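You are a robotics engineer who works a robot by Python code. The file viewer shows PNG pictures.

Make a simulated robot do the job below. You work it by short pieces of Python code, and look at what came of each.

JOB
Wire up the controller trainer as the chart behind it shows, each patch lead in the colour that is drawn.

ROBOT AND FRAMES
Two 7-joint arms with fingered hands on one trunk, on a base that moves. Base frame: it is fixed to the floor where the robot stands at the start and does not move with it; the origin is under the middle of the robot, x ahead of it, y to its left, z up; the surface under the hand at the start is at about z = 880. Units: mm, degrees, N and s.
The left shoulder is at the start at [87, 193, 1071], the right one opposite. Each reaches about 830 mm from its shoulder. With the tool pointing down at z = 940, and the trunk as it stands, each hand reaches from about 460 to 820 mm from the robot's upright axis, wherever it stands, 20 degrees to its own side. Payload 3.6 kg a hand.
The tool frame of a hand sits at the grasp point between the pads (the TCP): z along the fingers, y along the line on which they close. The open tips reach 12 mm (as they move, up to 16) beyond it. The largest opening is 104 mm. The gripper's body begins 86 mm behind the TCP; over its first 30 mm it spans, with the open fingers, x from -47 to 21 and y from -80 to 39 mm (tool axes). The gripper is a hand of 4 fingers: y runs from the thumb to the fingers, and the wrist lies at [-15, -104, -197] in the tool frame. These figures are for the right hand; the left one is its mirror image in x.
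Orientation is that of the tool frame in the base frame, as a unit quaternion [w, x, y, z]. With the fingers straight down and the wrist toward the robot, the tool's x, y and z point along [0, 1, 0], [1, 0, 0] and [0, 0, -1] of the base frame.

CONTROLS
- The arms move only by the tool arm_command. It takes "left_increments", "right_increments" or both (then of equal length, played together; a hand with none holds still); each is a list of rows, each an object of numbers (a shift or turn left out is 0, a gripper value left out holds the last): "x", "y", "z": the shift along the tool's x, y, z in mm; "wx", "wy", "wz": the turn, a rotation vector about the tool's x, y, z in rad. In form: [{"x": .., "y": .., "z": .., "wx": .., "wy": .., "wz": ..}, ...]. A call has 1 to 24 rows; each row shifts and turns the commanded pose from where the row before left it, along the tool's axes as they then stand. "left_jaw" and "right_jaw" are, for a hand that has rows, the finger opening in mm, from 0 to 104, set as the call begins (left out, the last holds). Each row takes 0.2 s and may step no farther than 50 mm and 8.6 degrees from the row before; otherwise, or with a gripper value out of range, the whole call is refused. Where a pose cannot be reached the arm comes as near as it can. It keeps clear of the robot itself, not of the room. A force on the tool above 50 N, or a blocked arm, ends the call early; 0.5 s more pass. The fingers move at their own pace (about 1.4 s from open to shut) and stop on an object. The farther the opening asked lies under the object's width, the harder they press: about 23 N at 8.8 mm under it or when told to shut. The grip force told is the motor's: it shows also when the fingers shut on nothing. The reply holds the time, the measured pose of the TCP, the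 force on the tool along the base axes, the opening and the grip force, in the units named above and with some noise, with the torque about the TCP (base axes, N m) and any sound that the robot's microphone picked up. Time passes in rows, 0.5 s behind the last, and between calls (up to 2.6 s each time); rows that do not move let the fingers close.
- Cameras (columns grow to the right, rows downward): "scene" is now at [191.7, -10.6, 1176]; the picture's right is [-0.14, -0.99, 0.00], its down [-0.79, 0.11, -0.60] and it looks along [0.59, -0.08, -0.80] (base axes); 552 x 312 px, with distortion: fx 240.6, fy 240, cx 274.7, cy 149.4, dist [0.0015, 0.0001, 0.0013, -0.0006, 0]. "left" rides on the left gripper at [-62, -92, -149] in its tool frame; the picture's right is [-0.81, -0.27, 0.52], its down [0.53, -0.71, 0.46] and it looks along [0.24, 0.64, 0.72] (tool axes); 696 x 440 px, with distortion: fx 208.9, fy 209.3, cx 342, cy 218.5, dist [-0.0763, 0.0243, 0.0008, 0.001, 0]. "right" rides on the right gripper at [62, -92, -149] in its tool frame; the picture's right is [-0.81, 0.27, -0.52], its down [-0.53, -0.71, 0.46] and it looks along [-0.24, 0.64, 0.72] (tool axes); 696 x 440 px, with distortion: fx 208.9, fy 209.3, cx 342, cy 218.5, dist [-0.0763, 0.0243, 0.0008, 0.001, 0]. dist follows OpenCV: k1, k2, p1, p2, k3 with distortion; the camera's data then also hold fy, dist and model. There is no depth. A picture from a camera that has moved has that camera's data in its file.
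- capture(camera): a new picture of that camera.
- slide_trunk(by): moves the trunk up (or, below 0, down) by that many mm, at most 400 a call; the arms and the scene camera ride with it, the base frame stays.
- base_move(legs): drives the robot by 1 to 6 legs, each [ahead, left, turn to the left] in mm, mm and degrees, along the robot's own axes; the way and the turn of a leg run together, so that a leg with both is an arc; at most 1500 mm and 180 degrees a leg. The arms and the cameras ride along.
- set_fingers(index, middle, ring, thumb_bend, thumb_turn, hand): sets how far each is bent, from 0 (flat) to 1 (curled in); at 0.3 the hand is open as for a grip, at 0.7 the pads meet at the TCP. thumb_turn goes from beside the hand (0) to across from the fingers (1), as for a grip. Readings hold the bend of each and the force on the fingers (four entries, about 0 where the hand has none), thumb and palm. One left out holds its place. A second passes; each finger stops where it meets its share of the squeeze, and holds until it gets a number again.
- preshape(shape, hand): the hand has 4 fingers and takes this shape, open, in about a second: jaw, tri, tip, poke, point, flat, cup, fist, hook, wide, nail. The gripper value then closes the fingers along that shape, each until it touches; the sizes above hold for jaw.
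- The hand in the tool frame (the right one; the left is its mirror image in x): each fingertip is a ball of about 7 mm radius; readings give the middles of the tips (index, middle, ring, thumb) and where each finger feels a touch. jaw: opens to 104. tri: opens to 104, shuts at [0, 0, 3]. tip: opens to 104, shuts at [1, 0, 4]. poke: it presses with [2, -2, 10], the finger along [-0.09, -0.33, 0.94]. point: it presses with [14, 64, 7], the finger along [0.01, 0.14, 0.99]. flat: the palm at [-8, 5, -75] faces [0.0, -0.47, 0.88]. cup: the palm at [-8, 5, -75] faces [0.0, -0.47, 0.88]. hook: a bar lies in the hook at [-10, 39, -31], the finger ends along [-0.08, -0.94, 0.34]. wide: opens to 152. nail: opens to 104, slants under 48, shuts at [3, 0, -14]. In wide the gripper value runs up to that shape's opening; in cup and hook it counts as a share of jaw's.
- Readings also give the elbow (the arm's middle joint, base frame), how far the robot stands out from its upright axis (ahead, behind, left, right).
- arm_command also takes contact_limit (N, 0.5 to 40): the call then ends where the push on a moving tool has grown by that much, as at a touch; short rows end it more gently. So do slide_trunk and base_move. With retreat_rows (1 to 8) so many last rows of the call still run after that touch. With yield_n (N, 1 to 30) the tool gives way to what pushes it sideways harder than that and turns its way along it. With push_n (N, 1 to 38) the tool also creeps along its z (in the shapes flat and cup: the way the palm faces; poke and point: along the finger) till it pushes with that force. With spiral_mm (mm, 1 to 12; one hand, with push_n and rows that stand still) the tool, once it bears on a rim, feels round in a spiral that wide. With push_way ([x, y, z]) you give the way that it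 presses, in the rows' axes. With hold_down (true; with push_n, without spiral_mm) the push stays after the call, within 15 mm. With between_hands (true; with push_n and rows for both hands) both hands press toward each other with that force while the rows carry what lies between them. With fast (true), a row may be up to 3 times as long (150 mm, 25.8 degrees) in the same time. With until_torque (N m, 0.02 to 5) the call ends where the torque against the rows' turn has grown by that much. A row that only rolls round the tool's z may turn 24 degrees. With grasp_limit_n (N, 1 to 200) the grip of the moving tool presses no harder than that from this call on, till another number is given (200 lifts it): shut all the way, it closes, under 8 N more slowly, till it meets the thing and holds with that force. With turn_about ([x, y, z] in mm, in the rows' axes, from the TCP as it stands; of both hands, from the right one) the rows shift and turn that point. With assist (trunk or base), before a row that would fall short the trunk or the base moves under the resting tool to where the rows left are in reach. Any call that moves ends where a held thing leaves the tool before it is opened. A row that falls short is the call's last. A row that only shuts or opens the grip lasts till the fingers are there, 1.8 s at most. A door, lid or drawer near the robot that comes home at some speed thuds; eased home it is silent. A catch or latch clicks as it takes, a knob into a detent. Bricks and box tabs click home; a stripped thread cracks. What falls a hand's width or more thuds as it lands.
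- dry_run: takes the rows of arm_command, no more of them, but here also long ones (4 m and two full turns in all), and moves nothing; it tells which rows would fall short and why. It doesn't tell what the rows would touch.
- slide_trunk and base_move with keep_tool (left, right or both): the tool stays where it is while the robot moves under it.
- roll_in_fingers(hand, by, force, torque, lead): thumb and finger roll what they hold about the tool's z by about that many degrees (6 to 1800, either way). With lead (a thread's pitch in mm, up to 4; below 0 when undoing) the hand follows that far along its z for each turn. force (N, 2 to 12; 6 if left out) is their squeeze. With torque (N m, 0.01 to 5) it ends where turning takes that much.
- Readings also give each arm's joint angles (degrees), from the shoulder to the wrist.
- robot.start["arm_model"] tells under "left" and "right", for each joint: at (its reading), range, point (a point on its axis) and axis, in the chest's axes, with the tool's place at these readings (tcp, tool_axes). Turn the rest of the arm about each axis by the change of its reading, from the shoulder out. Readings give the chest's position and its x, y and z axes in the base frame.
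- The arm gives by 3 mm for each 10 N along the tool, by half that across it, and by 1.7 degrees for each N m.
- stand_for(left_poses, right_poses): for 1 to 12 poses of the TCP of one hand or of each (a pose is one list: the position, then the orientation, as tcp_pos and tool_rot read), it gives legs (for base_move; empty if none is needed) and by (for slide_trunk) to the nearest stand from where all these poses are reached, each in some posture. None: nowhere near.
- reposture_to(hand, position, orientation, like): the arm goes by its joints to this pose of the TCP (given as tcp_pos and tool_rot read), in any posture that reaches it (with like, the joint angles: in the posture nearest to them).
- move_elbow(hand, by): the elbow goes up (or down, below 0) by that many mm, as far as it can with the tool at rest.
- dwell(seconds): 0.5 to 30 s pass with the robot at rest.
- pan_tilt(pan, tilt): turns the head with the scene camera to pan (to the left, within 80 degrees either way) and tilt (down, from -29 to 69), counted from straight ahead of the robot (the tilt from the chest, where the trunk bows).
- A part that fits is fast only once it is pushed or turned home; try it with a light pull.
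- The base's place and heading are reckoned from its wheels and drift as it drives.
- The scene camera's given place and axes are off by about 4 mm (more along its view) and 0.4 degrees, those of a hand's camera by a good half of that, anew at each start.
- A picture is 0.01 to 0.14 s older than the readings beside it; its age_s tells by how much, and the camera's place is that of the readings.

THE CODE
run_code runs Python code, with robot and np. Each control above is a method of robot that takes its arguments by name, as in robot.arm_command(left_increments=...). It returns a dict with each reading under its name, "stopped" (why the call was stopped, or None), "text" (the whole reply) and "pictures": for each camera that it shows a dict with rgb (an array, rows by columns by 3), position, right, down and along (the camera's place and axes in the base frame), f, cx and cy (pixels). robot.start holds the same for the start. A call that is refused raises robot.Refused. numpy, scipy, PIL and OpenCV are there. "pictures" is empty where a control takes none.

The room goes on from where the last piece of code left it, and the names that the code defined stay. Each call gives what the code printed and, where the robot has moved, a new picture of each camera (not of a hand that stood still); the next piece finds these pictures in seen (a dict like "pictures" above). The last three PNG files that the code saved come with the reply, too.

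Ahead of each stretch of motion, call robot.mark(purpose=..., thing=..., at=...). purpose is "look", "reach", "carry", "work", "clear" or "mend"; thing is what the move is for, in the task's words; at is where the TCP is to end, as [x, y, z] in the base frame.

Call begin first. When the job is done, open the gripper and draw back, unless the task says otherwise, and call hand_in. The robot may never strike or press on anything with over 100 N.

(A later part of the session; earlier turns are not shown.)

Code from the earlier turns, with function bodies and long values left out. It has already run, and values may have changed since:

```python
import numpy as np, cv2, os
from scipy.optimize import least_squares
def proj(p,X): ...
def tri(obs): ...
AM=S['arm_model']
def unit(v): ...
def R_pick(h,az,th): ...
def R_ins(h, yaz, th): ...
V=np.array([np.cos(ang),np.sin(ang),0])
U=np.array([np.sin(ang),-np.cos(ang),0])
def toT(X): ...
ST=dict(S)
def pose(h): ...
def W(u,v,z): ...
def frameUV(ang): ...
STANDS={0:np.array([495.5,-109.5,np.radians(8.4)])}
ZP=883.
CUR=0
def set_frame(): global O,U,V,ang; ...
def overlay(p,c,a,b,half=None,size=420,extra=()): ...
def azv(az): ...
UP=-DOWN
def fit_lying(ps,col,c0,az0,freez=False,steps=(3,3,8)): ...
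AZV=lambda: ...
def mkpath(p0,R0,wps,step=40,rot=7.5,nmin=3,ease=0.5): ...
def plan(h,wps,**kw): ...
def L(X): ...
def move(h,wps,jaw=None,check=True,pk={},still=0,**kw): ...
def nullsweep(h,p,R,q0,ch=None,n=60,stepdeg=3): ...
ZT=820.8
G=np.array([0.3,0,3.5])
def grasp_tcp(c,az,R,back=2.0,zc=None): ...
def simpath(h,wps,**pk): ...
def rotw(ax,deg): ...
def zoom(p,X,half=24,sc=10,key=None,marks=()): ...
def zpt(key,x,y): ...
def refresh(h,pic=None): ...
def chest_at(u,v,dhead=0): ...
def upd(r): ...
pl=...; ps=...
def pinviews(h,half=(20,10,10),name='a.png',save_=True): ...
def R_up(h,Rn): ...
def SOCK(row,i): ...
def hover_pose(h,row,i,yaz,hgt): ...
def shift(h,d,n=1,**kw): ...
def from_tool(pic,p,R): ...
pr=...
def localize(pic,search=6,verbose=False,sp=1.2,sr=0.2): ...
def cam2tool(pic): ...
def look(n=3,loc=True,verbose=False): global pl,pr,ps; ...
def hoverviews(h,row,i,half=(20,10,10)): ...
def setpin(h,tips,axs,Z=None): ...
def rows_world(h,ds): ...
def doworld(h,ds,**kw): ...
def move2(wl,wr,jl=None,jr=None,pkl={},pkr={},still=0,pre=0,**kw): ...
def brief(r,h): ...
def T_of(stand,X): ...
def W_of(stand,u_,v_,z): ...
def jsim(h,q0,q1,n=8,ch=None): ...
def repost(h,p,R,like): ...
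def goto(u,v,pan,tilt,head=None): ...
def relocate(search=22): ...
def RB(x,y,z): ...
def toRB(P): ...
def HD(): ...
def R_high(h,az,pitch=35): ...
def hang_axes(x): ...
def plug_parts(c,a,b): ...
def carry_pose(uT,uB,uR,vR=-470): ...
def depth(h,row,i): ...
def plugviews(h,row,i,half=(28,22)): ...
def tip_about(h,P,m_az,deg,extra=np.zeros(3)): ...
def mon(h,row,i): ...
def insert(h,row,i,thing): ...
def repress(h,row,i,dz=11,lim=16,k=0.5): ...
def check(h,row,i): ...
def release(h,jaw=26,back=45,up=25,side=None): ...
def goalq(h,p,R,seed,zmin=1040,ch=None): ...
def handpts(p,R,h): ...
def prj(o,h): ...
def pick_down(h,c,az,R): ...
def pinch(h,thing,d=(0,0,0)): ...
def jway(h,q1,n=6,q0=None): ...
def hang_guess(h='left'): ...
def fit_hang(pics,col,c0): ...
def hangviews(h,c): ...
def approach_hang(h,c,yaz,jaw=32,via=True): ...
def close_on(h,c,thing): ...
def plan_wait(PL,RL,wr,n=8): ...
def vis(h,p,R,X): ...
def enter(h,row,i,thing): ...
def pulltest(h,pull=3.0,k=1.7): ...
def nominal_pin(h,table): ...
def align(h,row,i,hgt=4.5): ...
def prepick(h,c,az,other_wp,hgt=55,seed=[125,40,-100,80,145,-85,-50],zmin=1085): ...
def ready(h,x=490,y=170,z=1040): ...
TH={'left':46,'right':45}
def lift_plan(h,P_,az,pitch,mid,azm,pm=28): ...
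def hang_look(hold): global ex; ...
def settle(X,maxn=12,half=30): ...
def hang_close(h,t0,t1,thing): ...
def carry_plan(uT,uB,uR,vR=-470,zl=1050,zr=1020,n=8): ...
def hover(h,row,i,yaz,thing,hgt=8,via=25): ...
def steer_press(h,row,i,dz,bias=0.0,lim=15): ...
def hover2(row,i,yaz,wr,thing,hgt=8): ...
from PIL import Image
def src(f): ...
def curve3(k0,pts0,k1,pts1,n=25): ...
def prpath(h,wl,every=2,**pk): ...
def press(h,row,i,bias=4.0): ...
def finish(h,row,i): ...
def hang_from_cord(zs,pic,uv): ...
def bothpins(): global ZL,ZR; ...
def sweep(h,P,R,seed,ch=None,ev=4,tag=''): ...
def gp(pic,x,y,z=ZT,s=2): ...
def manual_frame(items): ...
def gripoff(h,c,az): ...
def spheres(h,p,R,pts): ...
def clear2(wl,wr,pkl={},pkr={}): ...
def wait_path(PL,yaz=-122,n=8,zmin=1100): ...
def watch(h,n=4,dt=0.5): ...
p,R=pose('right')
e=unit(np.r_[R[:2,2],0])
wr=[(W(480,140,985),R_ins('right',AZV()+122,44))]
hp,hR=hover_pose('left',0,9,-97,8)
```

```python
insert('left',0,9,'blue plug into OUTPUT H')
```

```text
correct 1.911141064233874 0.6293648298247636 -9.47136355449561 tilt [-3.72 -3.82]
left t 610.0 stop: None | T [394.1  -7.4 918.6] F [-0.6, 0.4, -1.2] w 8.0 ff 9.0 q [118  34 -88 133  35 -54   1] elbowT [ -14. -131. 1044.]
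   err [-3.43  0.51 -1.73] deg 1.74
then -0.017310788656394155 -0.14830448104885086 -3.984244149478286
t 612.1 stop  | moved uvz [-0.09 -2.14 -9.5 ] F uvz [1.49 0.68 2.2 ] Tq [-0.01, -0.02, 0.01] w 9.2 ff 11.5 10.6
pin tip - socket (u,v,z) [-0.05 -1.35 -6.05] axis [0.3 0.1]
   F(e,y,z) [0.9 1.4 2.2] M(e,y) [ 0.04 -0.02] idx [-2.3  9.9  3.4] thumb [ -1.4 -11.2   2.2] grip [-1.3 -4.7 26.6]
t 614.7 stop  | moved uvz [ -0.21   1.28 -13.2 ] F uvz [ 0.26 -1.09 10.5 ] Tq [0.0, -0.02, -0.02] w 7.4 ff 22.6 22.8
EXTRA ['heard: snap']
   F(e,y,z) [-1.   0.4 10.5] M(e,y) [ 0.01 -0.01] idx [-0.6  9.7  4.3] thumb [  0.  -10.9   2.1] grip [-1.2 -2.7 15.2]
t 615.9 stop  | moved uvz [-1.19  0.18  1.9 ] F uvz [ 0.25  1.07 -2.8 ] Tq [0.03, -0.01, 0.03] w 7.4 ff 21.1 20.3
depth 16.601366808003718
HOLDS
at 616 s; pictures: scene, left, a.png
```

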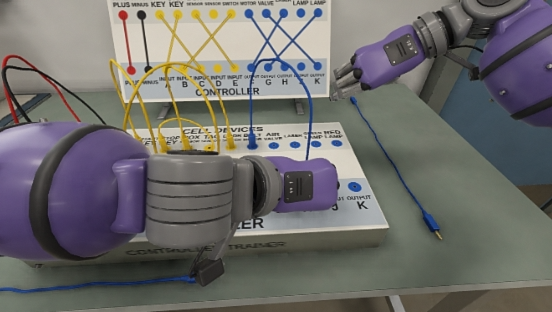

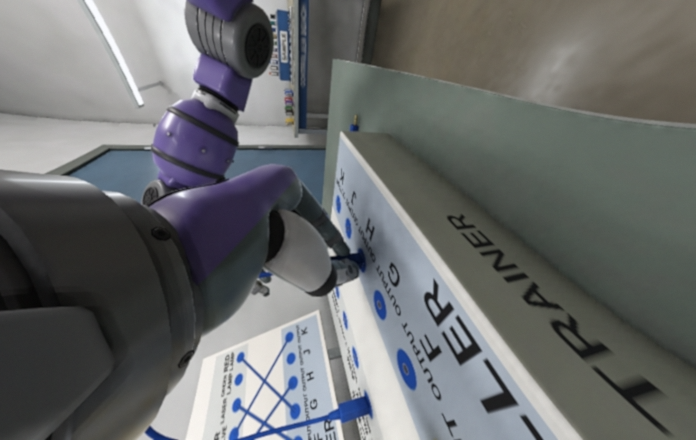

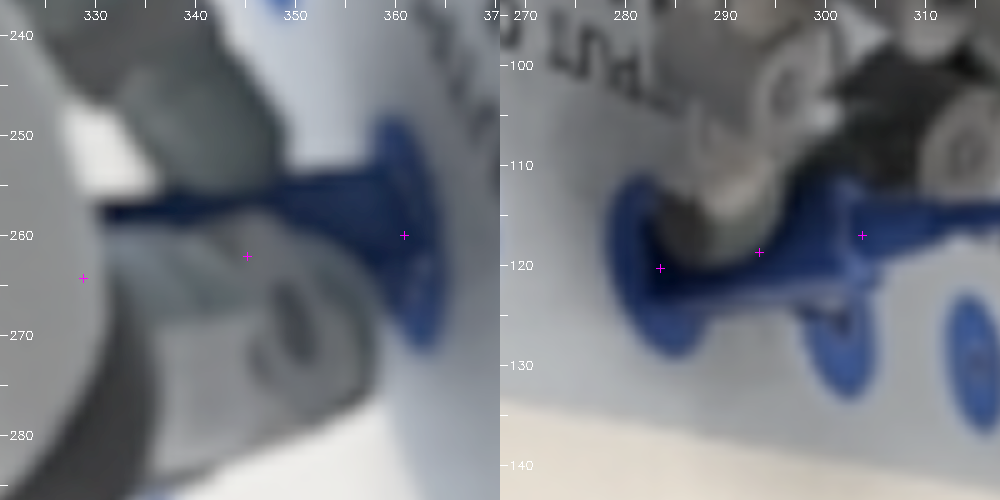

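```python
p,R=pose('left')
for b,u_ in ((55,40),(45,35),(38,30)):
    t=robot.dry_run(left_increments=plan('left',[(p-b*unit(np.r_[R[:2,2],0])+[0,0,u_],R)],step=25))['text']
    if 'every row' in t: break
robot.mark(purpose="clear", thing="blue plug in OUTPUT H", at=L(p-b*V+[0,0,u_]))
release('left',jaw=32,back=b,up=u_)
look()
def arch(iT,iB,top=1105):
    a,b=SOCK(1,iT),SOCK(0,iB); t=np.linspace(0,np.pi,25); hw=np.linalg.norm(b-a)/2
    P=[(a+b)/2+(a-b)/2*np.cos(x)*1.08+[0,0,top-ZP-hw+hw*np.sin(x)] for x in t]
    return np.array([a+[0,0,z] for z in range(0,int(top-ZP-hw),15)]+P+[b+[0,0,z] for z in range(0,int(top-ZP-hw),15)])
def boxd(P):
    u,v,z=toT(P); d=np.array([max(-28-u,0,u-512),max(-75-v,0,v-195),max(z-ZP,0)]); return np.linalg.norm(d)
def armsph(h,p,R,pts):
    return spheres(h,p,R,pts)[2:]+[(0.8*pts[5]+0.2*pts[3],60),(0.45*pts[5]+0.55*pts[3],68),(0.25*pts[5]+0.75*pts[3],48)]
def clearance(h,p,R,pts,A):
    S=armsph(h,p,R,pts)
    return min(np.linalg.norm(A-c_,axis=1).min()-r_ for c_,r_ in S),min(boxd(c_)-r_ for c_,r_ in S)
A9=arch(7,9); cB=W(616.7,-41,825.8); rg=np.array(AM['left']['range']); out=[]
for uR in (700,760,820,880):
  for vR in (-450,-490):
    for th,roll,da in ((45,0,0),(52,6,0),(52,6,-10)):
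        az_=AZV()+180+da; Rp=rotw(azv(az_),-roll)@R_pick('left',az_,th); tg=grasp_tcp(cB,az_,Rp)
        best=None
        for q,pts in nullsweep('left',tg,Rp,[109,30,-86,76,134,-84,-35],chest_at(uR,vR),n=14,stepdeg=4):
            mg=np.minimum(q-rg[:,0],rg[:,1]-q).min()
            if mg<4: continue
            ca,cb=clearance('left',tg,Rp,pts,A9)
            if best is None or min(ca,cb)>best[0]: best=(min(ca,cb),ca,cb,q,pts)
        if best: print(uR,vR,th,roll,da,'arch %.0f box %.0f'%best[1:3],np.round(best[3]).astype(int),toT(best[4][3]).round(),toT(best[4][5]).round())
```

```text
left t 617.5 stop: None | T [387.5 -54.  935.6] F [0.0, -1.4, -0.2] w 33.5 ff 0.0 q [120  34 -86 143  35 -63   7] elbowT [ -20. -130. 1052.]
700 -450 45 0 0 arch -18 box -22 [  83   28  -42   82  108 -107  -24] [ 380. -137.  901.] [512. 113. 959.]
700 -450 52 6 0 arch -7 box -11 [  82   27  -40   89  100 -109  -20] [ 382. -138.  899.] [528.  96. 986.]
700 -450 52 6 -10 arch -1 box 1 [  89   27  -50   84  105 -109  -28] [ 386. -118.  924.] [553. 109. 986.]
700 -490 45 0 0 arch -5 box -9 [  90   24  -46   68  108 -109  -31] [ 400. -151.  925.] [512. 113. 959.]
700 -490 52 6 0 arch 6 box 2 [  89   25  -44   76   99 -109  -27] [ 398. -154.  922.] [528.  96. 986.]
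700 -490 52 6 -10 arch 13 box 16 [  96   23  -55   71  105 -110  -36] [ 407. -137.  947.] [553. 109. 986.]
760 -450 45 0 0 arch -10 box -4 [  87   39  -51   81  117 -105  -32] [ 391. -148.  934.] [512. 113. 959.]
760 -450 52 6 0 arch 5 box 1 [  84   37  -43   88  106 -108  -27] [ 397. -153.  920.] [528.  96. 986.]
760 -450 52 6 -10 arch 16 box 56 [ 142   32 -137   85  159  -76  -66] [ 419.  -98. 1137.] [553. 109. 986.]
760 -490 45 0 0 arch 5 box 3 [  95   34  -56   67  117 -108  -38] [ 416. -160.  952.] [512. 113. 959.]
760 -490 52 6 0 arch 14 box 18 [  93   35  -53   76  108 -106  -34] [ 409. -165.  950.] [528.  96. 986.]
760 -490 52 6 -10 arch 27 box 56 [ 137   28 -132   71  158  -84  -67] [ 440. -123. 1116.] [553. 109. 986.]
820 -450 45 0 0 arch 6 box 9 [  94   47  -61   77  123 -105  -42] [ 417. -160.  968.] [512. 113. 959.]
820 -450 52 6 0 arch 18 box 21 [  89   47  -52   86  113 -106  -36] [ 415. -168.  956.] [528.  96. 986.]
820 -450 52 6 -10 arch 32 box 56 [ 143   39 -139   83  155  -81  -70] [ 449. -117. 1134.] [553. 109. 986.]
820 -490 45 0 0 arch 18 box 22 [ 106   42  -79   62  131 -105  -51] [ 442. -164. 1001.] [512. 113. 959.]
820 -490 52 6 0 arch 27 box 27 [  96   42  -57   72  112 -108  -42] [ 439. -179.  970.] [528.  96. 986.]
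820 -490 52 6 -10 arch 49 box 56 [ 139   32 -139   69  159  -87  -75] [ 479. -135. 1123.] [553. 109. 986.]
880 -450 45 0 0 arch 26 box 22 [ 135   47 -134   71  158  -93  -72] [ 474. -139. 1095.] [512. 113. 959.]
880 -450 52 6 0 arch 34 box 44 [ 144   49 -140   80  153  -84  -70] [ 467. -150. 1125.] [528.  96. 986.]
880 -450 52 6 -10 arch 53 box 56 [ 143   44 -140   79  152  -87  -76] [ 486. -134. 1128.] [553. 109. 986.]
880 -490 45 0 0 arch 42 box 22 [ 129   40 -128   55  158 -101  -73] [ 505. -152. 1074.] [512. 113. 959.]
880 -490 52 6 0 arch 46 box 44 [ 139   41 -140   67  158  -89  -74] [ 499. -160. 1117.] [528.  96. 986.]
880 -490 52 6 -10 arch 70 box 56 [ 139   37 -141   64  157  -93  -80] [ 518. -146. 1117.] [553. 109. 986.]
at 618 s; pictures: scene, left
```

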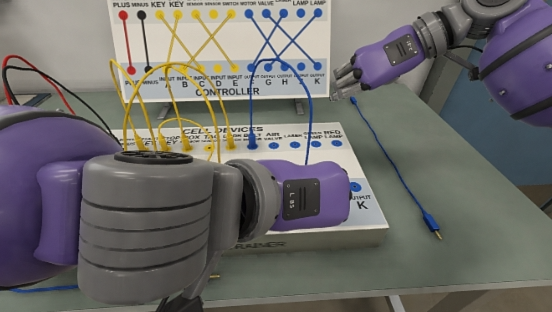

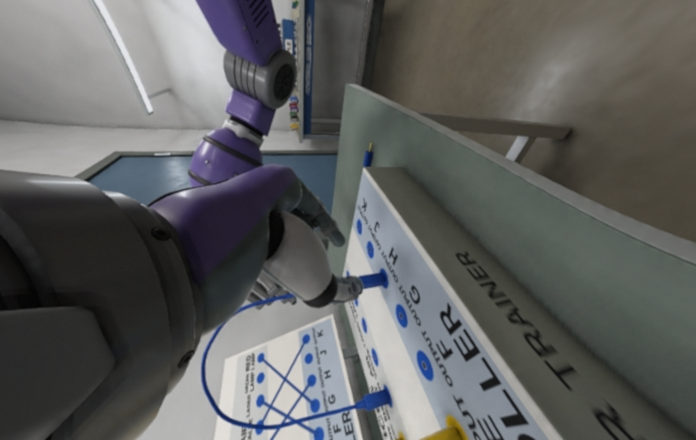

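```python
x,y,hd=ST['robot x, y, heading']; P0=np.array([x,y,0.]); print(toT(P0),hd-AZV())
robot.mark(purpose="reach", thing="second blue lead", at=L(W(617,-41,880)))
goto(862,-494,28,40)
```

```text
[ 336.01 -474.51    0.  ] 2.2483345328063233
leg [ -29.8 -525.5   -2.2] stopped None now [ 858.33 -492.32] 13.2 t 622.5
at 624 s; pictures: scene, right, left
```

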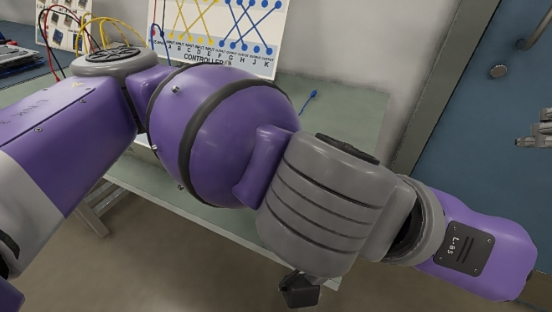

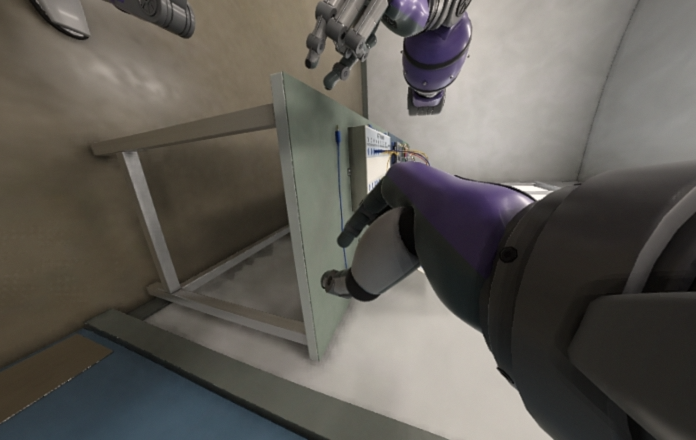

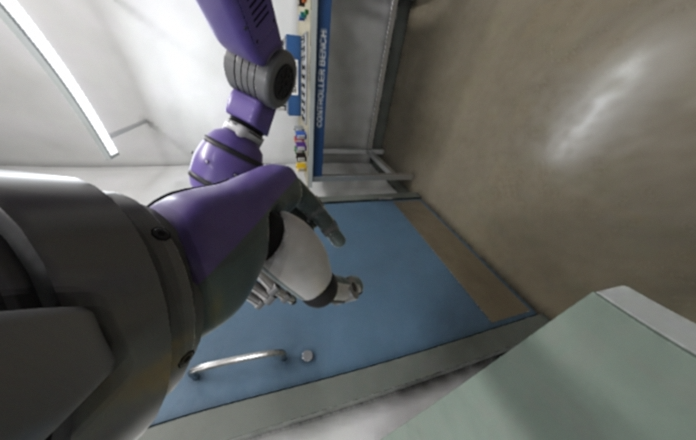

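```python
look(loc=False)
mk=[W(513,312,888),W(616.7,-41,825.8),W(512,-75,ZP),W(512,195,ZP),W(845,-140,ZT),SOCK(0,11),SOCK(0,10),SOCK(1,11),SOCK(0,9)]
Image.fromarray(np.hstack([zoom(ps,W(550,312,860),half=50,sc=8,key=0,marks=mk),zoom(pr,W(560,20,850),half=50,sc=8,key=1,marks=mk)])).save('a.png')
```

```text
at 624 s; pictures: a.png
```

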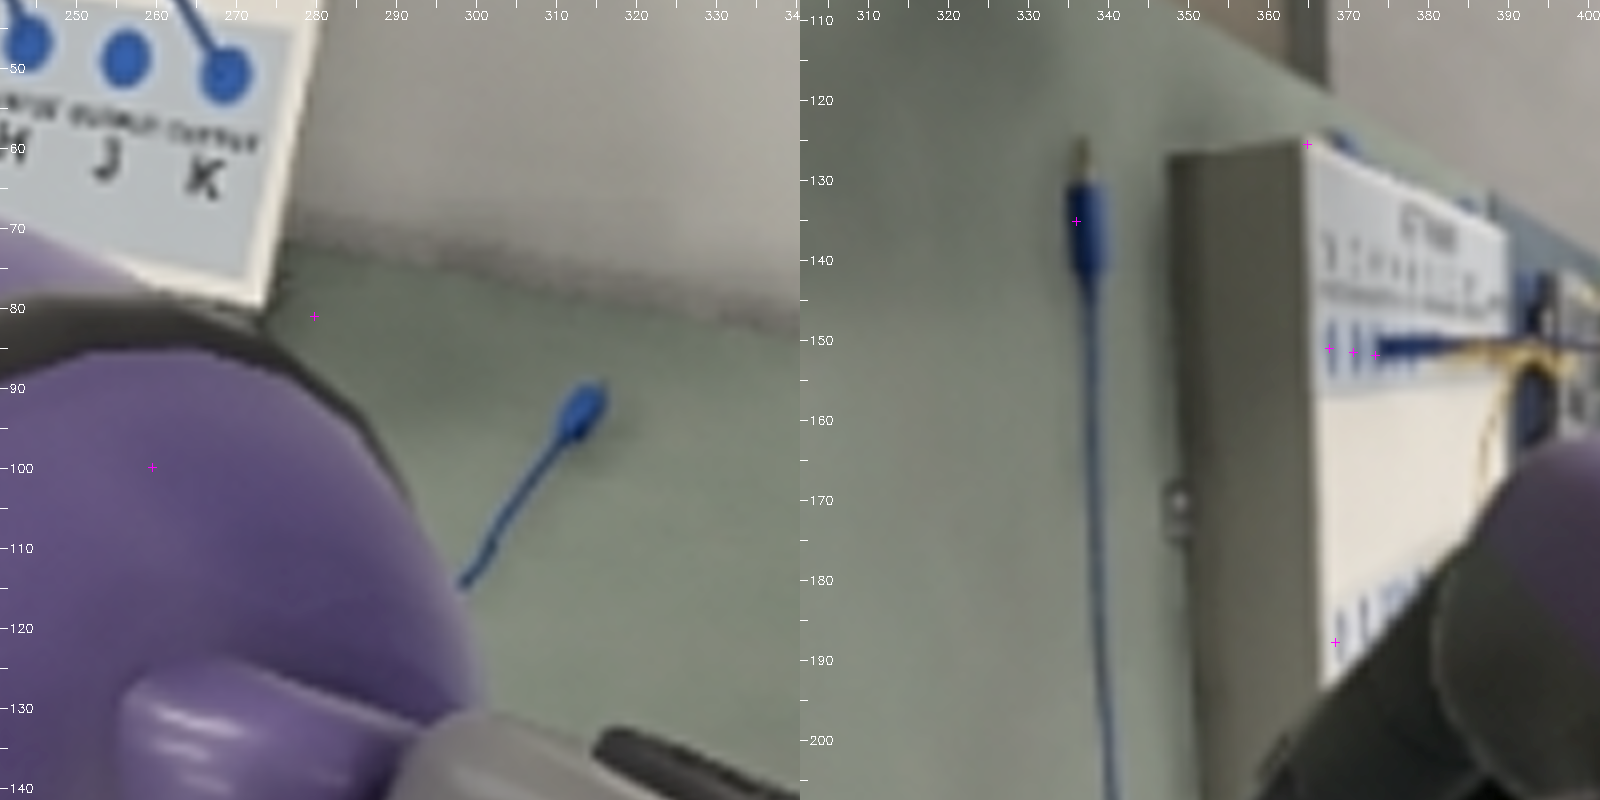

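```python
def manual_pts(items):
    s0=STANDS[CUR].copy()
    def res(x):
        s=s0+x*[1,1,1e-3]; u,v=frameUV(s[2])
        return np.r_[np.concatenate([proj(z[0],np.array([s[0],s[1],0])+u*t[0]+v*t[1]+[0,0,t[2]])[0]-z[1] for t,z in items]),x[2]/30]
    f=least_squares(res,np.zeros(3)); STANDS[CUR]=s0+f.x*[1,1,1e-3]; set_frame(); print('shift',f.x,'res',np.round(f.fun,1))
    x,y,hd=ST['robot x, y, heading']; print('robot T',toT([x,y,0])[:2],'heading rel %.1f'%(hd-AZV()))
manual_pts([((513,312,888),zpt(0,263,306)),((616.7,-41,825.8),zpt(1,1085,224)),((512,-75,ZP),zpt(1,1303,137)),((484,0,ZP),zpt(1,1333,347)),((484,120,ZP),zpt(1,1340,638))])
A9=arch(7,9)
def prclear(h,wl,A,every=2,**pk):
    p0,R0=pose(h); pp,rr=mkpath(p0,R0,wl,**pk); o=simpath(h,wl,**pk)
    for (q,e,a,pts),p,R in list(zip(o,pp,rr))[::-1][::every][::-1]:
        print(np.round(q).astype(int),'e %.0f'%e,'tcp',toT(p).round(),'elb',toT(pts[3]).round(),'wr',toT(pts[5]).round(),'arch %.0f box %.0f'%clearance(h,p,R,pts,A))
c=W(616.7,-41,825.8); az=AZV()+180
def Rpick2(az,th=50,roll=5,da=-6): return rotw(azv(az+da),-roll)@R_pick('left',az+da,th)
Rp=Rpick2(az); pre=grasp_tcp(c,az,Rp,back=1.0)+[0,0,45]
wl=[(pre,Rp)]; prclear('left',wl,A9,rot=8)
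print(robot.dry_run(left_increments=plan('left',wl,rot=8))['text'][:300])
```

```text
shift [-18.26   5.34  28.62] res [ 0.6  0.3  0.1  0.4  1.   0.6  0.1 -0.6  0.3 -0.8  1. ]
robot T [ 853.46 -500.33] heading rel -1.7
[121  34 -86 141  37 -61   6] e 7 tcp [933. -84. 936.] elb [ 524. -130. 1058.] wr [ 805. -196. 1074.] arch 118 box 125
[125  44 -86 139  57 -53  -1] e 0 tcp [890. -78. 927.] elb [ 477. -158. 1077.] wr [ 766. -167. 1091.] arch 117 box 153
[129  52 -88 131  89 -50 -22] e 0 tcp [832. -70. 916.] elb [ 441. -190. 1091.] wr [ 719. -111. 1105.] arch 137 box 169
[128  56 -88 118 112 -61 -38] e 0 tcp [775. -61. 905.] elb [ 428. -204. 1086.] wr [ 673.  -51. 1104.] arch 130 box 155
[126  55 -90 102 125 -76 -47] e 0 tcp [718. -53. 894.] elb [ 430. -201. 1080.] wr [ 626.   11. 1088.] arch 94 box 136
[124  52 -93  83 132 -92 -52] e 0 tcp [660. -44. 883.] elb [ 444. -186. 1071.] wr [ 578.   70. 1057.] arch 59 box 102
[ 122   47  -96   66  135 -105  -56] e 0 tcp [617. -38. 875.] elb [ 465. -168. 1061.] wr [ 540.  109. 1025.] arch 39 box 58
every row is in reach
left fingertips at the last pose, as now bent (base frame): [[573.0, -665.0, 870.0], [608.0, -636.0, 906.0], [626.0, -629.0, 902.0], [567.0, -619.0, 875.0]]
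at 624 s; pictures: scene
```

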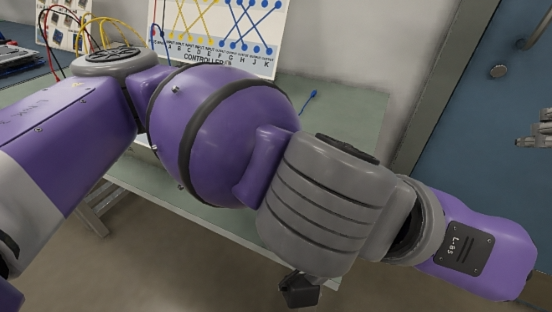

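```python
Rp=Rpick2(az,roll=1.5,da=-7); pre=grasp_tcp(c,az,Rp,back=1.0)+[0,0,42]
wl=[(pre,Rp)]; prclear('left',wl,A9,every=20,rot=8)
robot.mark(purpose="reach", thing="second blue lead: near plug", at=L(pre-[0,0,42]))
r=move('left',wl,pk=dict(rot=8))
look(loc=False)
Image.fromarray(np.hstack([overlay(q,c,azv(az),UP,size=400) for q in (ps,pl,pr)])).save('a.png')
```

```text
[ 121   46  -96   64  137 -106  -60] e 0 tcp [617. -38. 872.] elb [ 466. -167. 1056.] wr [ 534.  112. 1016.] arch 36 box 55
left t 626.7 stop: None | T [619.  -39.7 871.2] F [0.5, 0.4, -0.3] w 33.4 ff 0.0 q [ 117   46  -89   64  134 -108  -58] elbowT [ 467. -171. 1045.]
   err [-1.14 -2.31 -0.67] deg 0.36
at 627 s; pictures: scene, left, a.png
```

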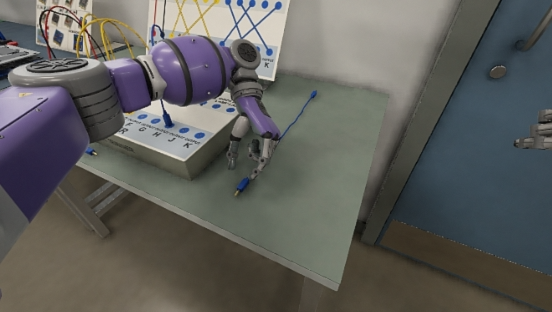

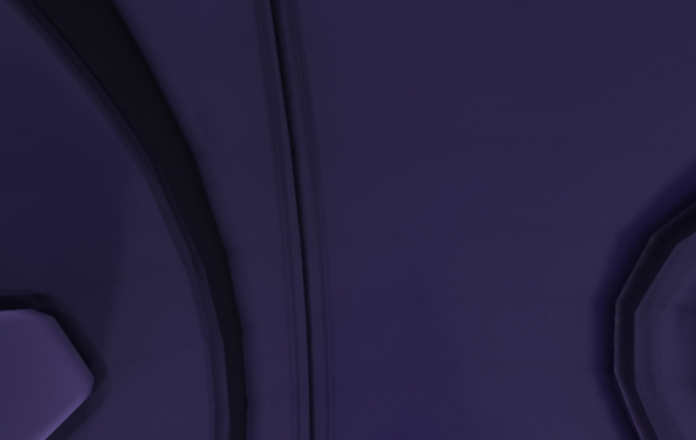

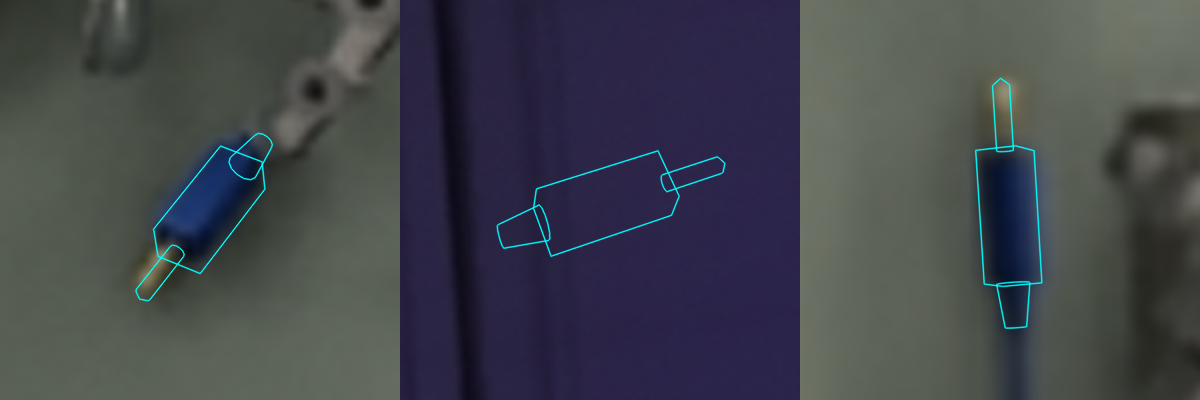

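```python
c,az=fit_lying([ps,pr],'b',c,az); print(toT(c),az-AZV())
az=AZV()+180
tg=grasp_tcp(c,az,Rp,back=0.5); tg[2]=ZT+8.3-(Rp@G)[2]
r=move('left',[(tg+[0,0,10],Rp)],pk=dict(step=20,nmin=2))
refresh('left')
r=move('left',[(tg+[0,0,-3.5],Rp)],pk=dict(step=5),contact_limit=2.0,check=False)
def gripoff(h,c,az):
    look(loc=False); p,R=pose(h); tips=[p+R@np.array(t) for t in ST[h+'_fingertips']]; g=(tips[0]+tips[3])/2; a=azv(az); d=g-c
    print('grip - plug',np.array([d@a,d@np.cross(UP,a),d[2]]),ST[h+'_fingertips'],ST[h+'_finger forces'])
    Image.fromarray(np.hstack([overlay(q,c,azv(az),UP,size=450,extra=tips[::3]) for q in (ps,pl,pr)])).save('a.png')
gripoff('left',c,az)
```

```text
[614.9  -38.98 825.8 ] 182.11404310771505
left t 627.5 stop: None | T [616.7 -37.1 841.3] F [-0.9, -0.4, 0.1] w 33.4 ff 0.1 q [ 116   45  -93   62  133 -106  -62] elbowT [ 470. -166. 1039.]
   err [-0.24 -1.64 -0.67] deg 0.39
left t 628.9 stop: stopped in row 4 (left hand): the force on the tool changed by as much as was asked; the commanded pose now lies on the row's line, as far along as the tool got | T [615.6 -35.8 832.3] F [0.1, -0.9, 0.0] w 33.4 ff 0.6 q [ 115   45  -93   61  133 -105  -62] elbowT [ 473. -167. 1034.]
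   err [ 0.76 -0.24  3.83] deg 0.60
grip - plug [ 0.28 -0.91  4.71] [[0.3, 22.8, 4.5], [7.4, -2.9, -46.9], [24.0, -7.3, -55.7], [0.0, -24.3, 3.7]] [0.6, 0.0, 0.0, 0.0, 0.0, 0.1]
at 629 s; pictures: scene, left, a.png
```

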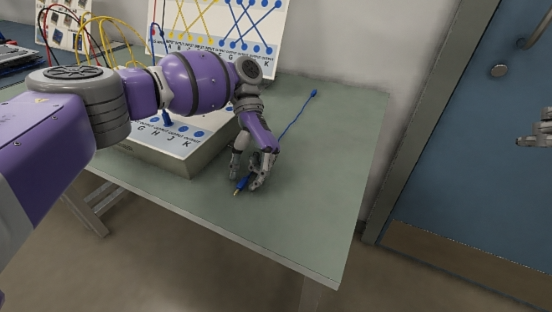

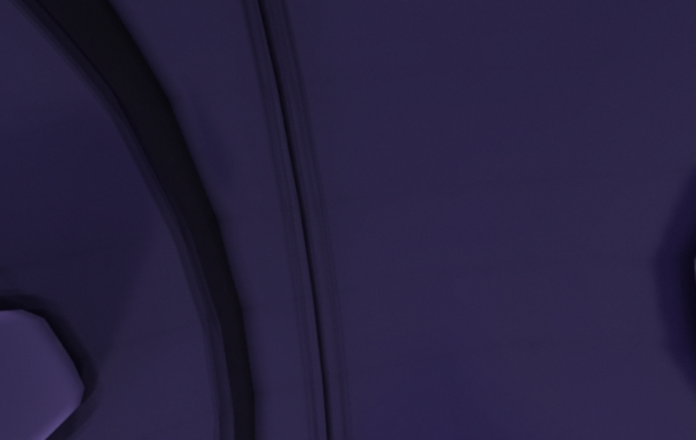

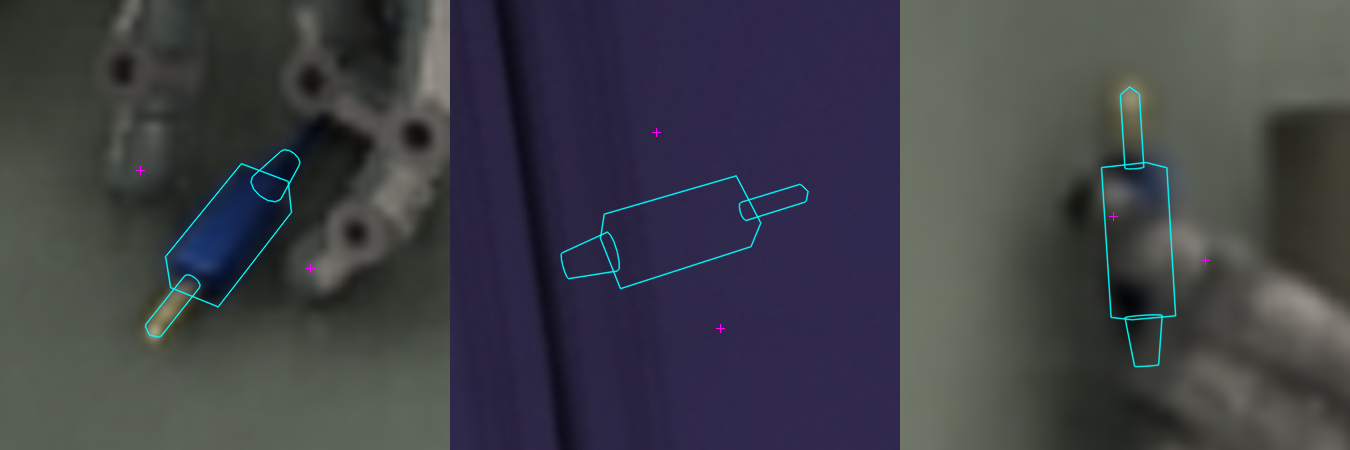

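```python
r=pinch('left','second blue lead: near plug',d=np.array([0,0,-1.2]))
TH['left']=50; nominal_pin('left',True); look(loc=False); pinviews('left',half=(20,20,20))
p,R=pose('left')
Ph=RB(555,0,1385); Rh=R_high('left',-65,35); print(toT(Ph))
w=[(p+[0,0,45]+15*U,R),(W(730,-20,1070),R_high('left',-150,15)),(W(775,25,1265),R_high('left',-102,30)),(Ph,Rh)]
prclear('left',w,A9,every=2,step=32)
rows=plan('left',w,step=32); print(len(rows),robot.dry_run(left_increments=rows[:24])['text'][:300])
wr=[(RB(475,-70,985),R_ins('right',HD()+115,46))]
prpath('right',wr); clear2(w,wr,pkl=dict(step=32))
```

```text
left t 630.3 stop: None | T [616.  -35.4 833.4] F [-0.2, -0.6, -0.4] w 6.9 ff 7.9 q [ 115   44  -93   61  133 -106  -62] elbowT [ 474. -161. 1033.]
[[-1.2, 8.9, 3.9], [8.1, -2.8, -47.7], [24.0, -7.3, -55.7], [0.5, -12.9, 2.9]] [7.9, 0.1, 0.1, 0.0, 7.9, 0.1]
[ 869.84   54.43 1385.  ]
[ 117   45  -92   62  133 -106  -60] e 0 tcp [620. -36. 848.] elb [ 472. -164. 1039.] wr [538. 114. 993.] arch 40 box 54
[ 121   46  -90   65  140 -107  -49] e 0 tcp [643. -35. 908.] elb [ 468. -165. 1059.] wr [ 546.  113. 1043.] arch 43 box 91
[ 124   47  -88   68  148 -102  -34] e 0 tcp [676. -33. 964.] elb [ 464. -168. 1073.] wr [ 548.  108. 1082.] arch 47 box 126
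[128  48 -87  71 154 -96 -19] e 0 tcp [ 708.  -27. 1019.] elb [ 459. -173. 1088.] wr [ 553.   99. 1120.] arch 57 box 154
[132  50 -86  74 158 -88  -6] e 0 tcp [ 732.  -19. 1076.] elb [ 451. -181. 1104.] wr [ 552.   84. 1160.] arch 69 box 180
[137  54 -85  81 159 -75   7] e 0 tcp [ 745.   -7. 1135.] elb [ 432. -204. 1119.] wr [ 540.   52. 1203.] arch 83 box 208
[144  58 -86  87 157 -61  22] e 0 tcp [ 756.    7. 1195.] elb [ 420. -224. 1138.] wr [ 539.   16. 1247.] arch 114 box 237
[154  59 -90  92 149 -48  41] e 0 tcp [ 770.   21. 1252.] elb [ 416. -241. 1163.] wr [ 554.  -21. 1291.] arch 158 box 267
[167  56 -98  97 131 -36  69] e 0 tcp [ 795.   35. 1303.] elb [ 425. -255. 1203.] wr [ 595.  -61. 1334.] arch 212 box 309
[167  48 -88  99  93 -42 113] e 0 tcp [ 835.   46. 1351.] elb [ 456. -234. 1228.] wr [ 665.  -98. 1375.] arch 234 box 322
[167  38 -82  96  75 -55 132] e 0 tcp [ 870.   54. 1385.] elb [ 501. -214. 1255.] wr [ 730. -119. 1404.] arch 246 box 339
21 every row is in reach
left fingertips at the last pose, as now bent (base frame): [[737.0, -859.0, 1384.0], [695.0, -822.0, 1384.0], [685.0, -816.0, 1369.0], [720.0, -869.0, 1383.0]]
[100  47 -40  90 109 -79 -99] e 0 tcp [1024.   85.  985.] kn [ 990.   43. 1028.] cam [1176.   -2. 1049.] elb [1272. -214. 1000.] wr [1177.   23. 1137.]
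[ 95  53 -40 112 104 -68 -82] e 0 tcp [975.  21. 985.] kn [ 939.  -20. 1027.] cam [1122.  -75. 1046.] elb [1292. -241.  993.] wr [1125.  -51. 1135.]
[ 95  55 -41 127  96 -63 -66] e 0 tcp [937. -28. 985.] kn [ 900.  -68. 1027.] cam [1081. -129. 1044.] elb [1297. -247.  994.] wr [1085. -107. 1133.]
clearance (179, 2, 2) [344, 331, 304, 280, 255, 232, 211, 194, 182, 179, 185, 195, 203, 213, 227, 241, 251, 260, 270, 281, 294, 294]
at 630 s; pictures: scene, left, a.png
```

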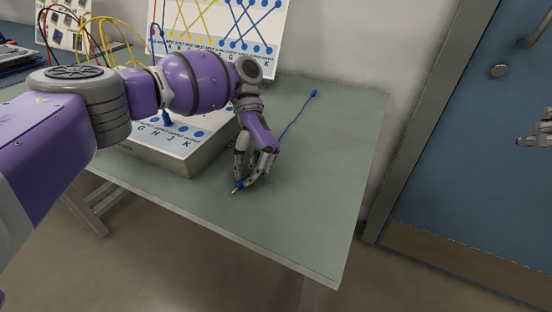

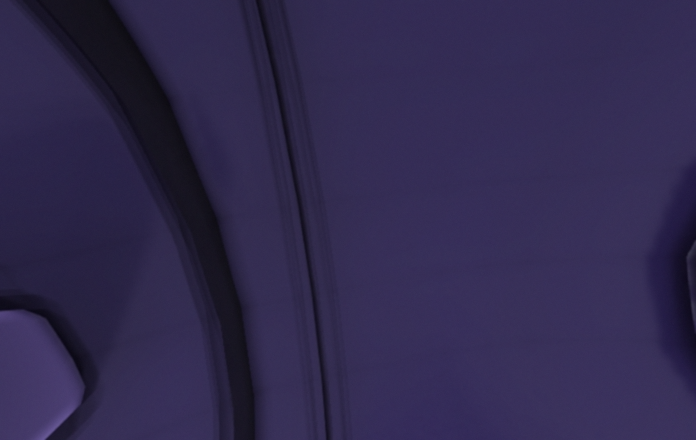

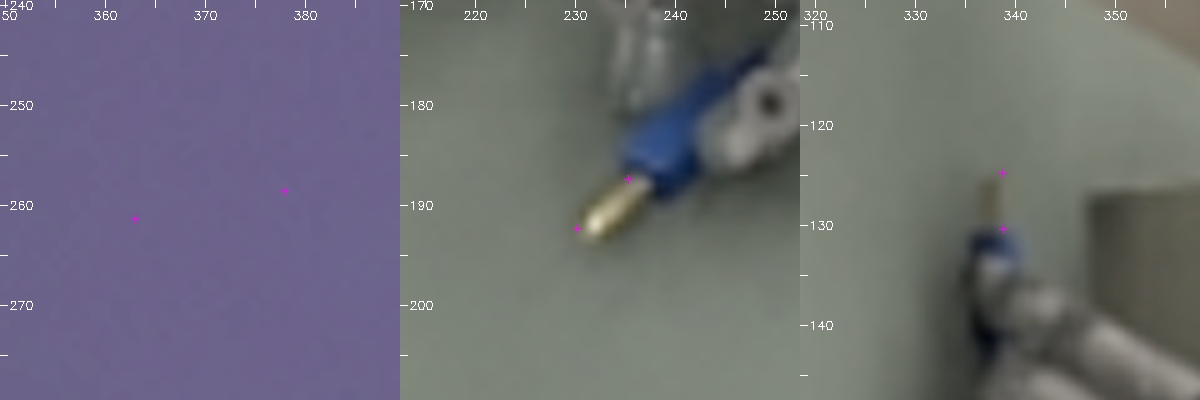

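```python
robot.mark(purpose="carry", thing="second blue lead: lift", at=L(Ph))
r=doworld('left',[[0,0,3],[0,0,8]+2*U,[0,0,12]+4*U]); print(ST['left_fingertips'],ST['left_finger forces'],ST['left_touch'])
if ST['left_finger forces'][0]>5 and ST['left_gripper_width']>4:
    r=move2(w,wr,jr=32,pkl=dict(step=30))
    r=upd(robot.pan_tilt(pan=8,tilt=30))
    print(ST['left_fingertips'],ST['left_finger forces'])
    hang_look('left')
```

```text
t 631.5 stop  | moved uvz [ 7.32 -0.5  22.1 ] F uvz [ 0.24 -0.27 -0.9 ] Tq [0.08, 0.01, -0.03] w 7.2 ff 22.1 22.2
[[-0.7, 9.4, 3.9], [8.3, -1.2, -58.1], [24.8, -4.8, -65.7], [0.4, -12.1, 2.5]] [22.1, 0.0, 0.1, 0.0, 22.2, 0.0] [[-1.2, 5.1, 3.8], None, None, [-0.6, -7.2, 2.6]]
left t 636.3 stop: None | T [ 865.3   54.9 1382.9] F [0.0, -0.1, -0.8] w 7.1 ff 20.6 q [156  36 -67  96  69 -64 129] elbowT [ 509. -183. 1220.]
   err [-0.74  4.47 -2.1 ]
right t 636.3 stop: None | T [938.9 -25.4 985.1] F [-0.3, 0.0, -0.9] w 31.8 ff 0.0 q [ 95  55 -41 126  96 -63 -66] elbowT [1297. -243.  993.]
   err [ 2.47 -0.82  0.1 ]
[[-0.7, 9.4, 3.9], [8.3, -1.2, -58.1], [24.8, -4.8, -66.3], [-0.1, -10.8, 2.0]] [20.5, 0.1, 0.0, 0.1, 20.7, 0.0]
settle [2] 642.2
at 642 s; pictures: scene, right, left, a.png
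```

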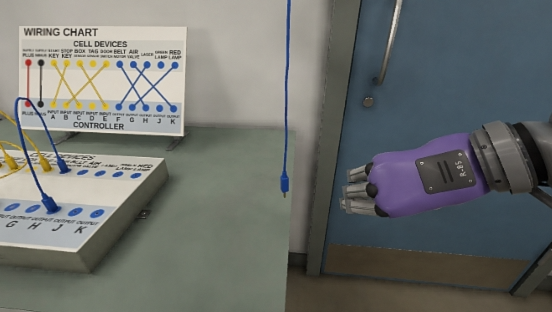

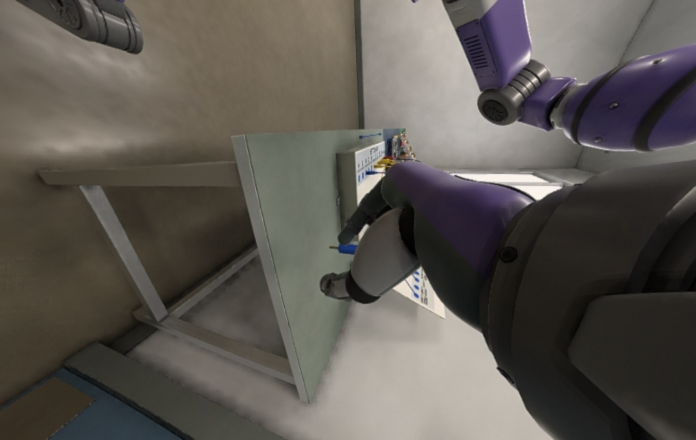

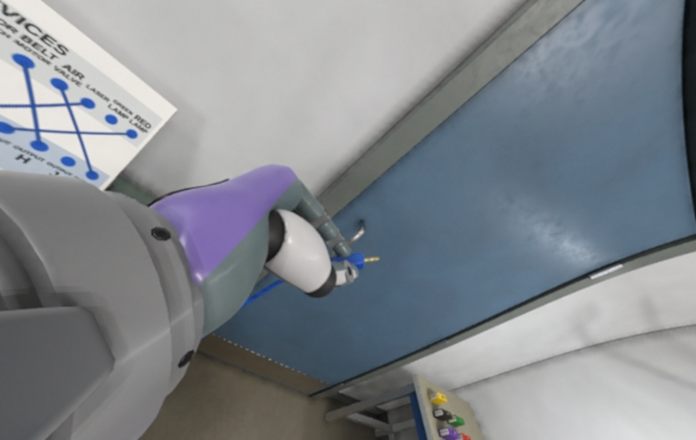

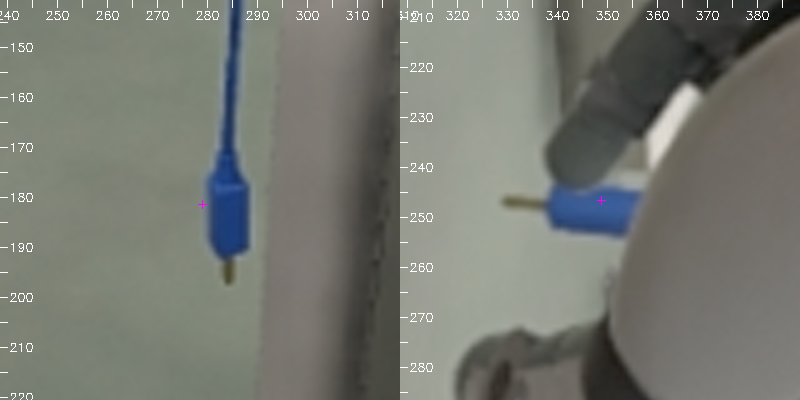

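```python
tip,res=tri([zpt(0,229,285),zpt(1,502,202)]); c=tip+[0,0,31]; print(toRB(c),toT(c),res)
robot.mark(purpose="reach", thing="second blue lead: hanging plug", at=L(c))
r=approach_hang('right',c,HD()+115)
```

```text
[531.38  37.19 955.79] [831.95  31.81 955.79] [array([ 0.2, -1.3]), array([-1.1, -1. ])]
right t 644.0 stop: None | T [832.3  28.3 958.2] F [-0.7, 0.3, -0.2] w 31.9 ff 0.1 q [100  33 -53 113  80 -62 -61] elbowT [1206. -166.  972.]
   err [-1.53 -1.09 -1.52] deg 0.27
settle [4] 645.5
at 646 s; pictures: scene, right, a.png
```

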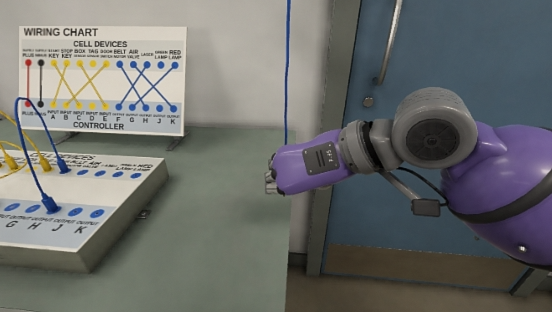

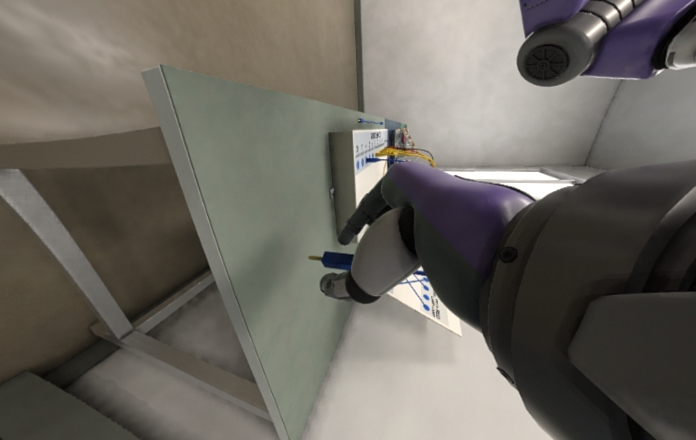

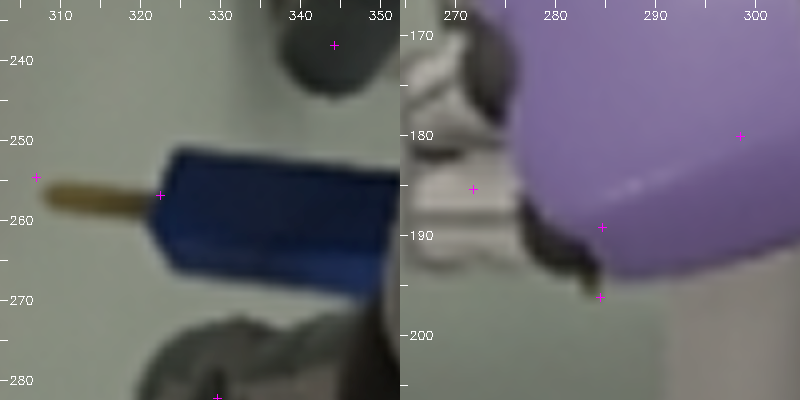

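```python
TH['right']=46
hang_close('right',(41,196),(593,298),'second blue lead: hanging plug')
print(ST['right_finger forces'])
wl,wr=carry_plan(392,484,385,vR=-474,zr=1000); clear2(wl,wr,pkl=dict(step=40,rot=8))
```

```text
[array([-0.8, -0.8]), array([ 0.1, -0.6])] plug - grip (e,y,z) [ 4.57  0.96 -1.62]
right t 647.2 stop: None | T [828.8  32.1 958.8] F [0.1, -0.5, 0.1] w 8.1 ff 10.5 q [100  32 -53 112  79 -62 -61] elbowT [1206. -169.  973.]
[[1.2, 10.5, 3.6], [-9.7, -3.3, -50.9], [-25.7, -6.5, -59.3], [0.1, -10.4, 3.2]]
[10.5, 0.1, 0.0, 0.0, 10.6, 0.0]
L [ 554.    4. 1383.] R [532.  41. 958.] d 426 qR [100.  32. -53. 112.  79. -62. -61.] qL [156.  36. -67.  96.  69. -64. 129.]
L [ 541.  -23. 1326.] R [536.  34. 956.] d 374 qR [103.  34. -56. 110.  85. -61. -65.] qL [153.  36. -67. 100.  72. -63. 108.]
L [ 525.  -42. 1272.] R [541.  26. 956.] d 323 qR [107.  36. -59. 107.  90. -60. -69.] qL [149.  36. -66. 104.  74. -62.  87.]
L [ 506.  -54. 1221.] R [547.  16. 958.] d 274 qR [110.  37. -63. 105.  95. -59. -74.] qL [145.  35. -66. 108.  77. -61.  67.]
L [ 486.  -61. 1175.] R [555.   5. 962.] d 232 qR [113.  39. -66. 103. 101. -58. -78.] qL [142.  35. -66. 112.  80. -60.  46.]
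L [ 467.  -66. 1135.] R [563.  -8. 968.] d 201 qR [117.  41. -69. 100. 106. -57. -82.] qL [138.  35. -66. 116.  82. -59.  25.]
L [ 447.  -71. 1101.] R [573. -21. 977.] d 183 qR [120.  42. -73.  98. 111. -56. -86.] qL [134.  34. -65. 120.  85. -58.   4.]
L [ 426.  -76. 1073.] R [583. -36. 987.] d 183 qR [123.  44. -76.  95. 117. -55. -91.] qL [131.  34. -65. 124.  87. -57. -16.]
L [ 402.  -84. 1050.] R [ 594.  -52. 1000.] d 200 qR [127.  45. -79.  93. 122. -54. -95.] qL [127.  34. -65. 128.  90. -57. -37.]
clearance (20, 0, 7) [241, 229, 205, 181, 157, 134, 111, 86, 63, 43, 28, 20, 20, 27, 29, 26, 28, 33, 37, 45, 54, 66, 78, 85]
at 648 s; pictures: scene, right, a.png
```

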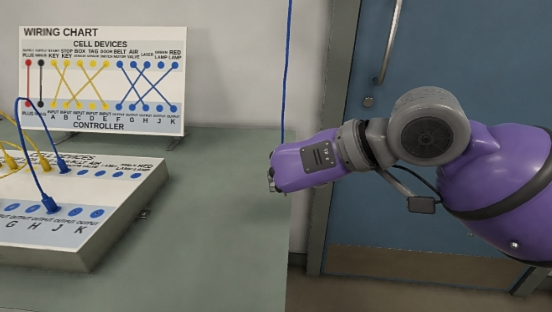

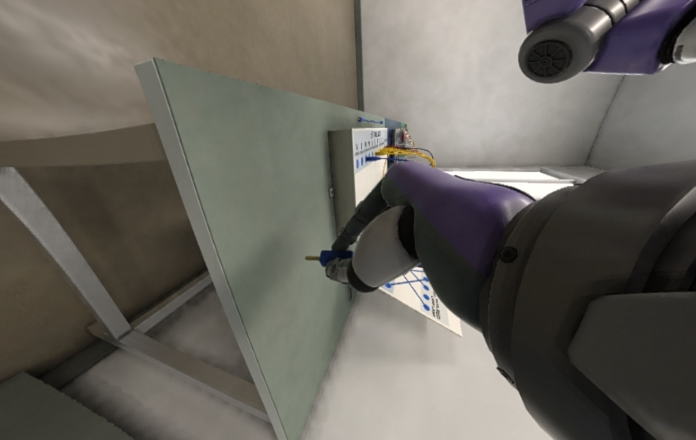

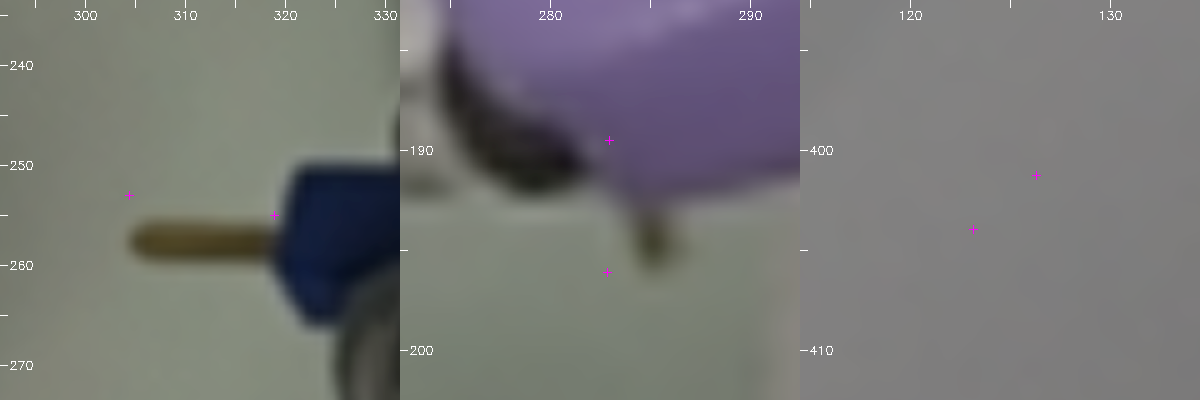

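```python
setpin('right',[(127,242),(655,270),None],[(270,245),None,None])
Rr=R_ins('right',HD()+122,45)
wr=[(RB(595,0,960),R_ins('right',HD()+120,45)),(RB(602,-52,1000),Rr)]
clear2(wl,wr,pkl=dict(step=40,rot=8))
robot.mark(purpose="carry", thing="second blue lead to AIR VALVE and OUTPUT K", at=L(W(437,125,1000)))
r=move2(wl,wr,pkl=dict(step=40,rot=8))
if r is not None and not r['stopped']:
    goto(395,-476,-4,40)
```

```text
right tip T [832.97  36.69 924.16] [array([-0.1, -0.1]), array([ 0.1, -1.2])] axis uv [7.2 3.1] plane res [0.0] tool (array([23.02, -4.68, 25.43]), array([ 0.71, -0.14,  0.69])) dir from grip [ 0.7  -0.15  0.69]
clearance (38, 0, 7) [241, 229, 205, 181, 159, 137, 116, 93, 73, 56, 45, 39, 38, 43, 47, 44, 45, 51, 61, 64, 68, 75, 84, 90]
left t 653.0 stop: None | T [ 950.3 -100.4 1052.7] F [0.6, 0.2, -0.5] w 7.1 ff 20.7 q [137  36 -74 128  95 -48 -37] elbowT [ 512. -144. 1132.]
   err [ 0.96 -0.82  2.69]
right t 653.0 stop: None | T [ 922.9  100.6 1001.2] F [1.1, 0.0, -0.3] w 7.4 ff 10.3 q [106  35 -45  89 102 -75 -90] elbowT [1222. -164. 1004.]
   err [0.73 0.46 1.2 ]
leg [ 17.6 458.8   1.7] stopped None now [ 397.92 -479.46] 15.6 t 658.0
at 659 s; pictures: scene, right, left
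```

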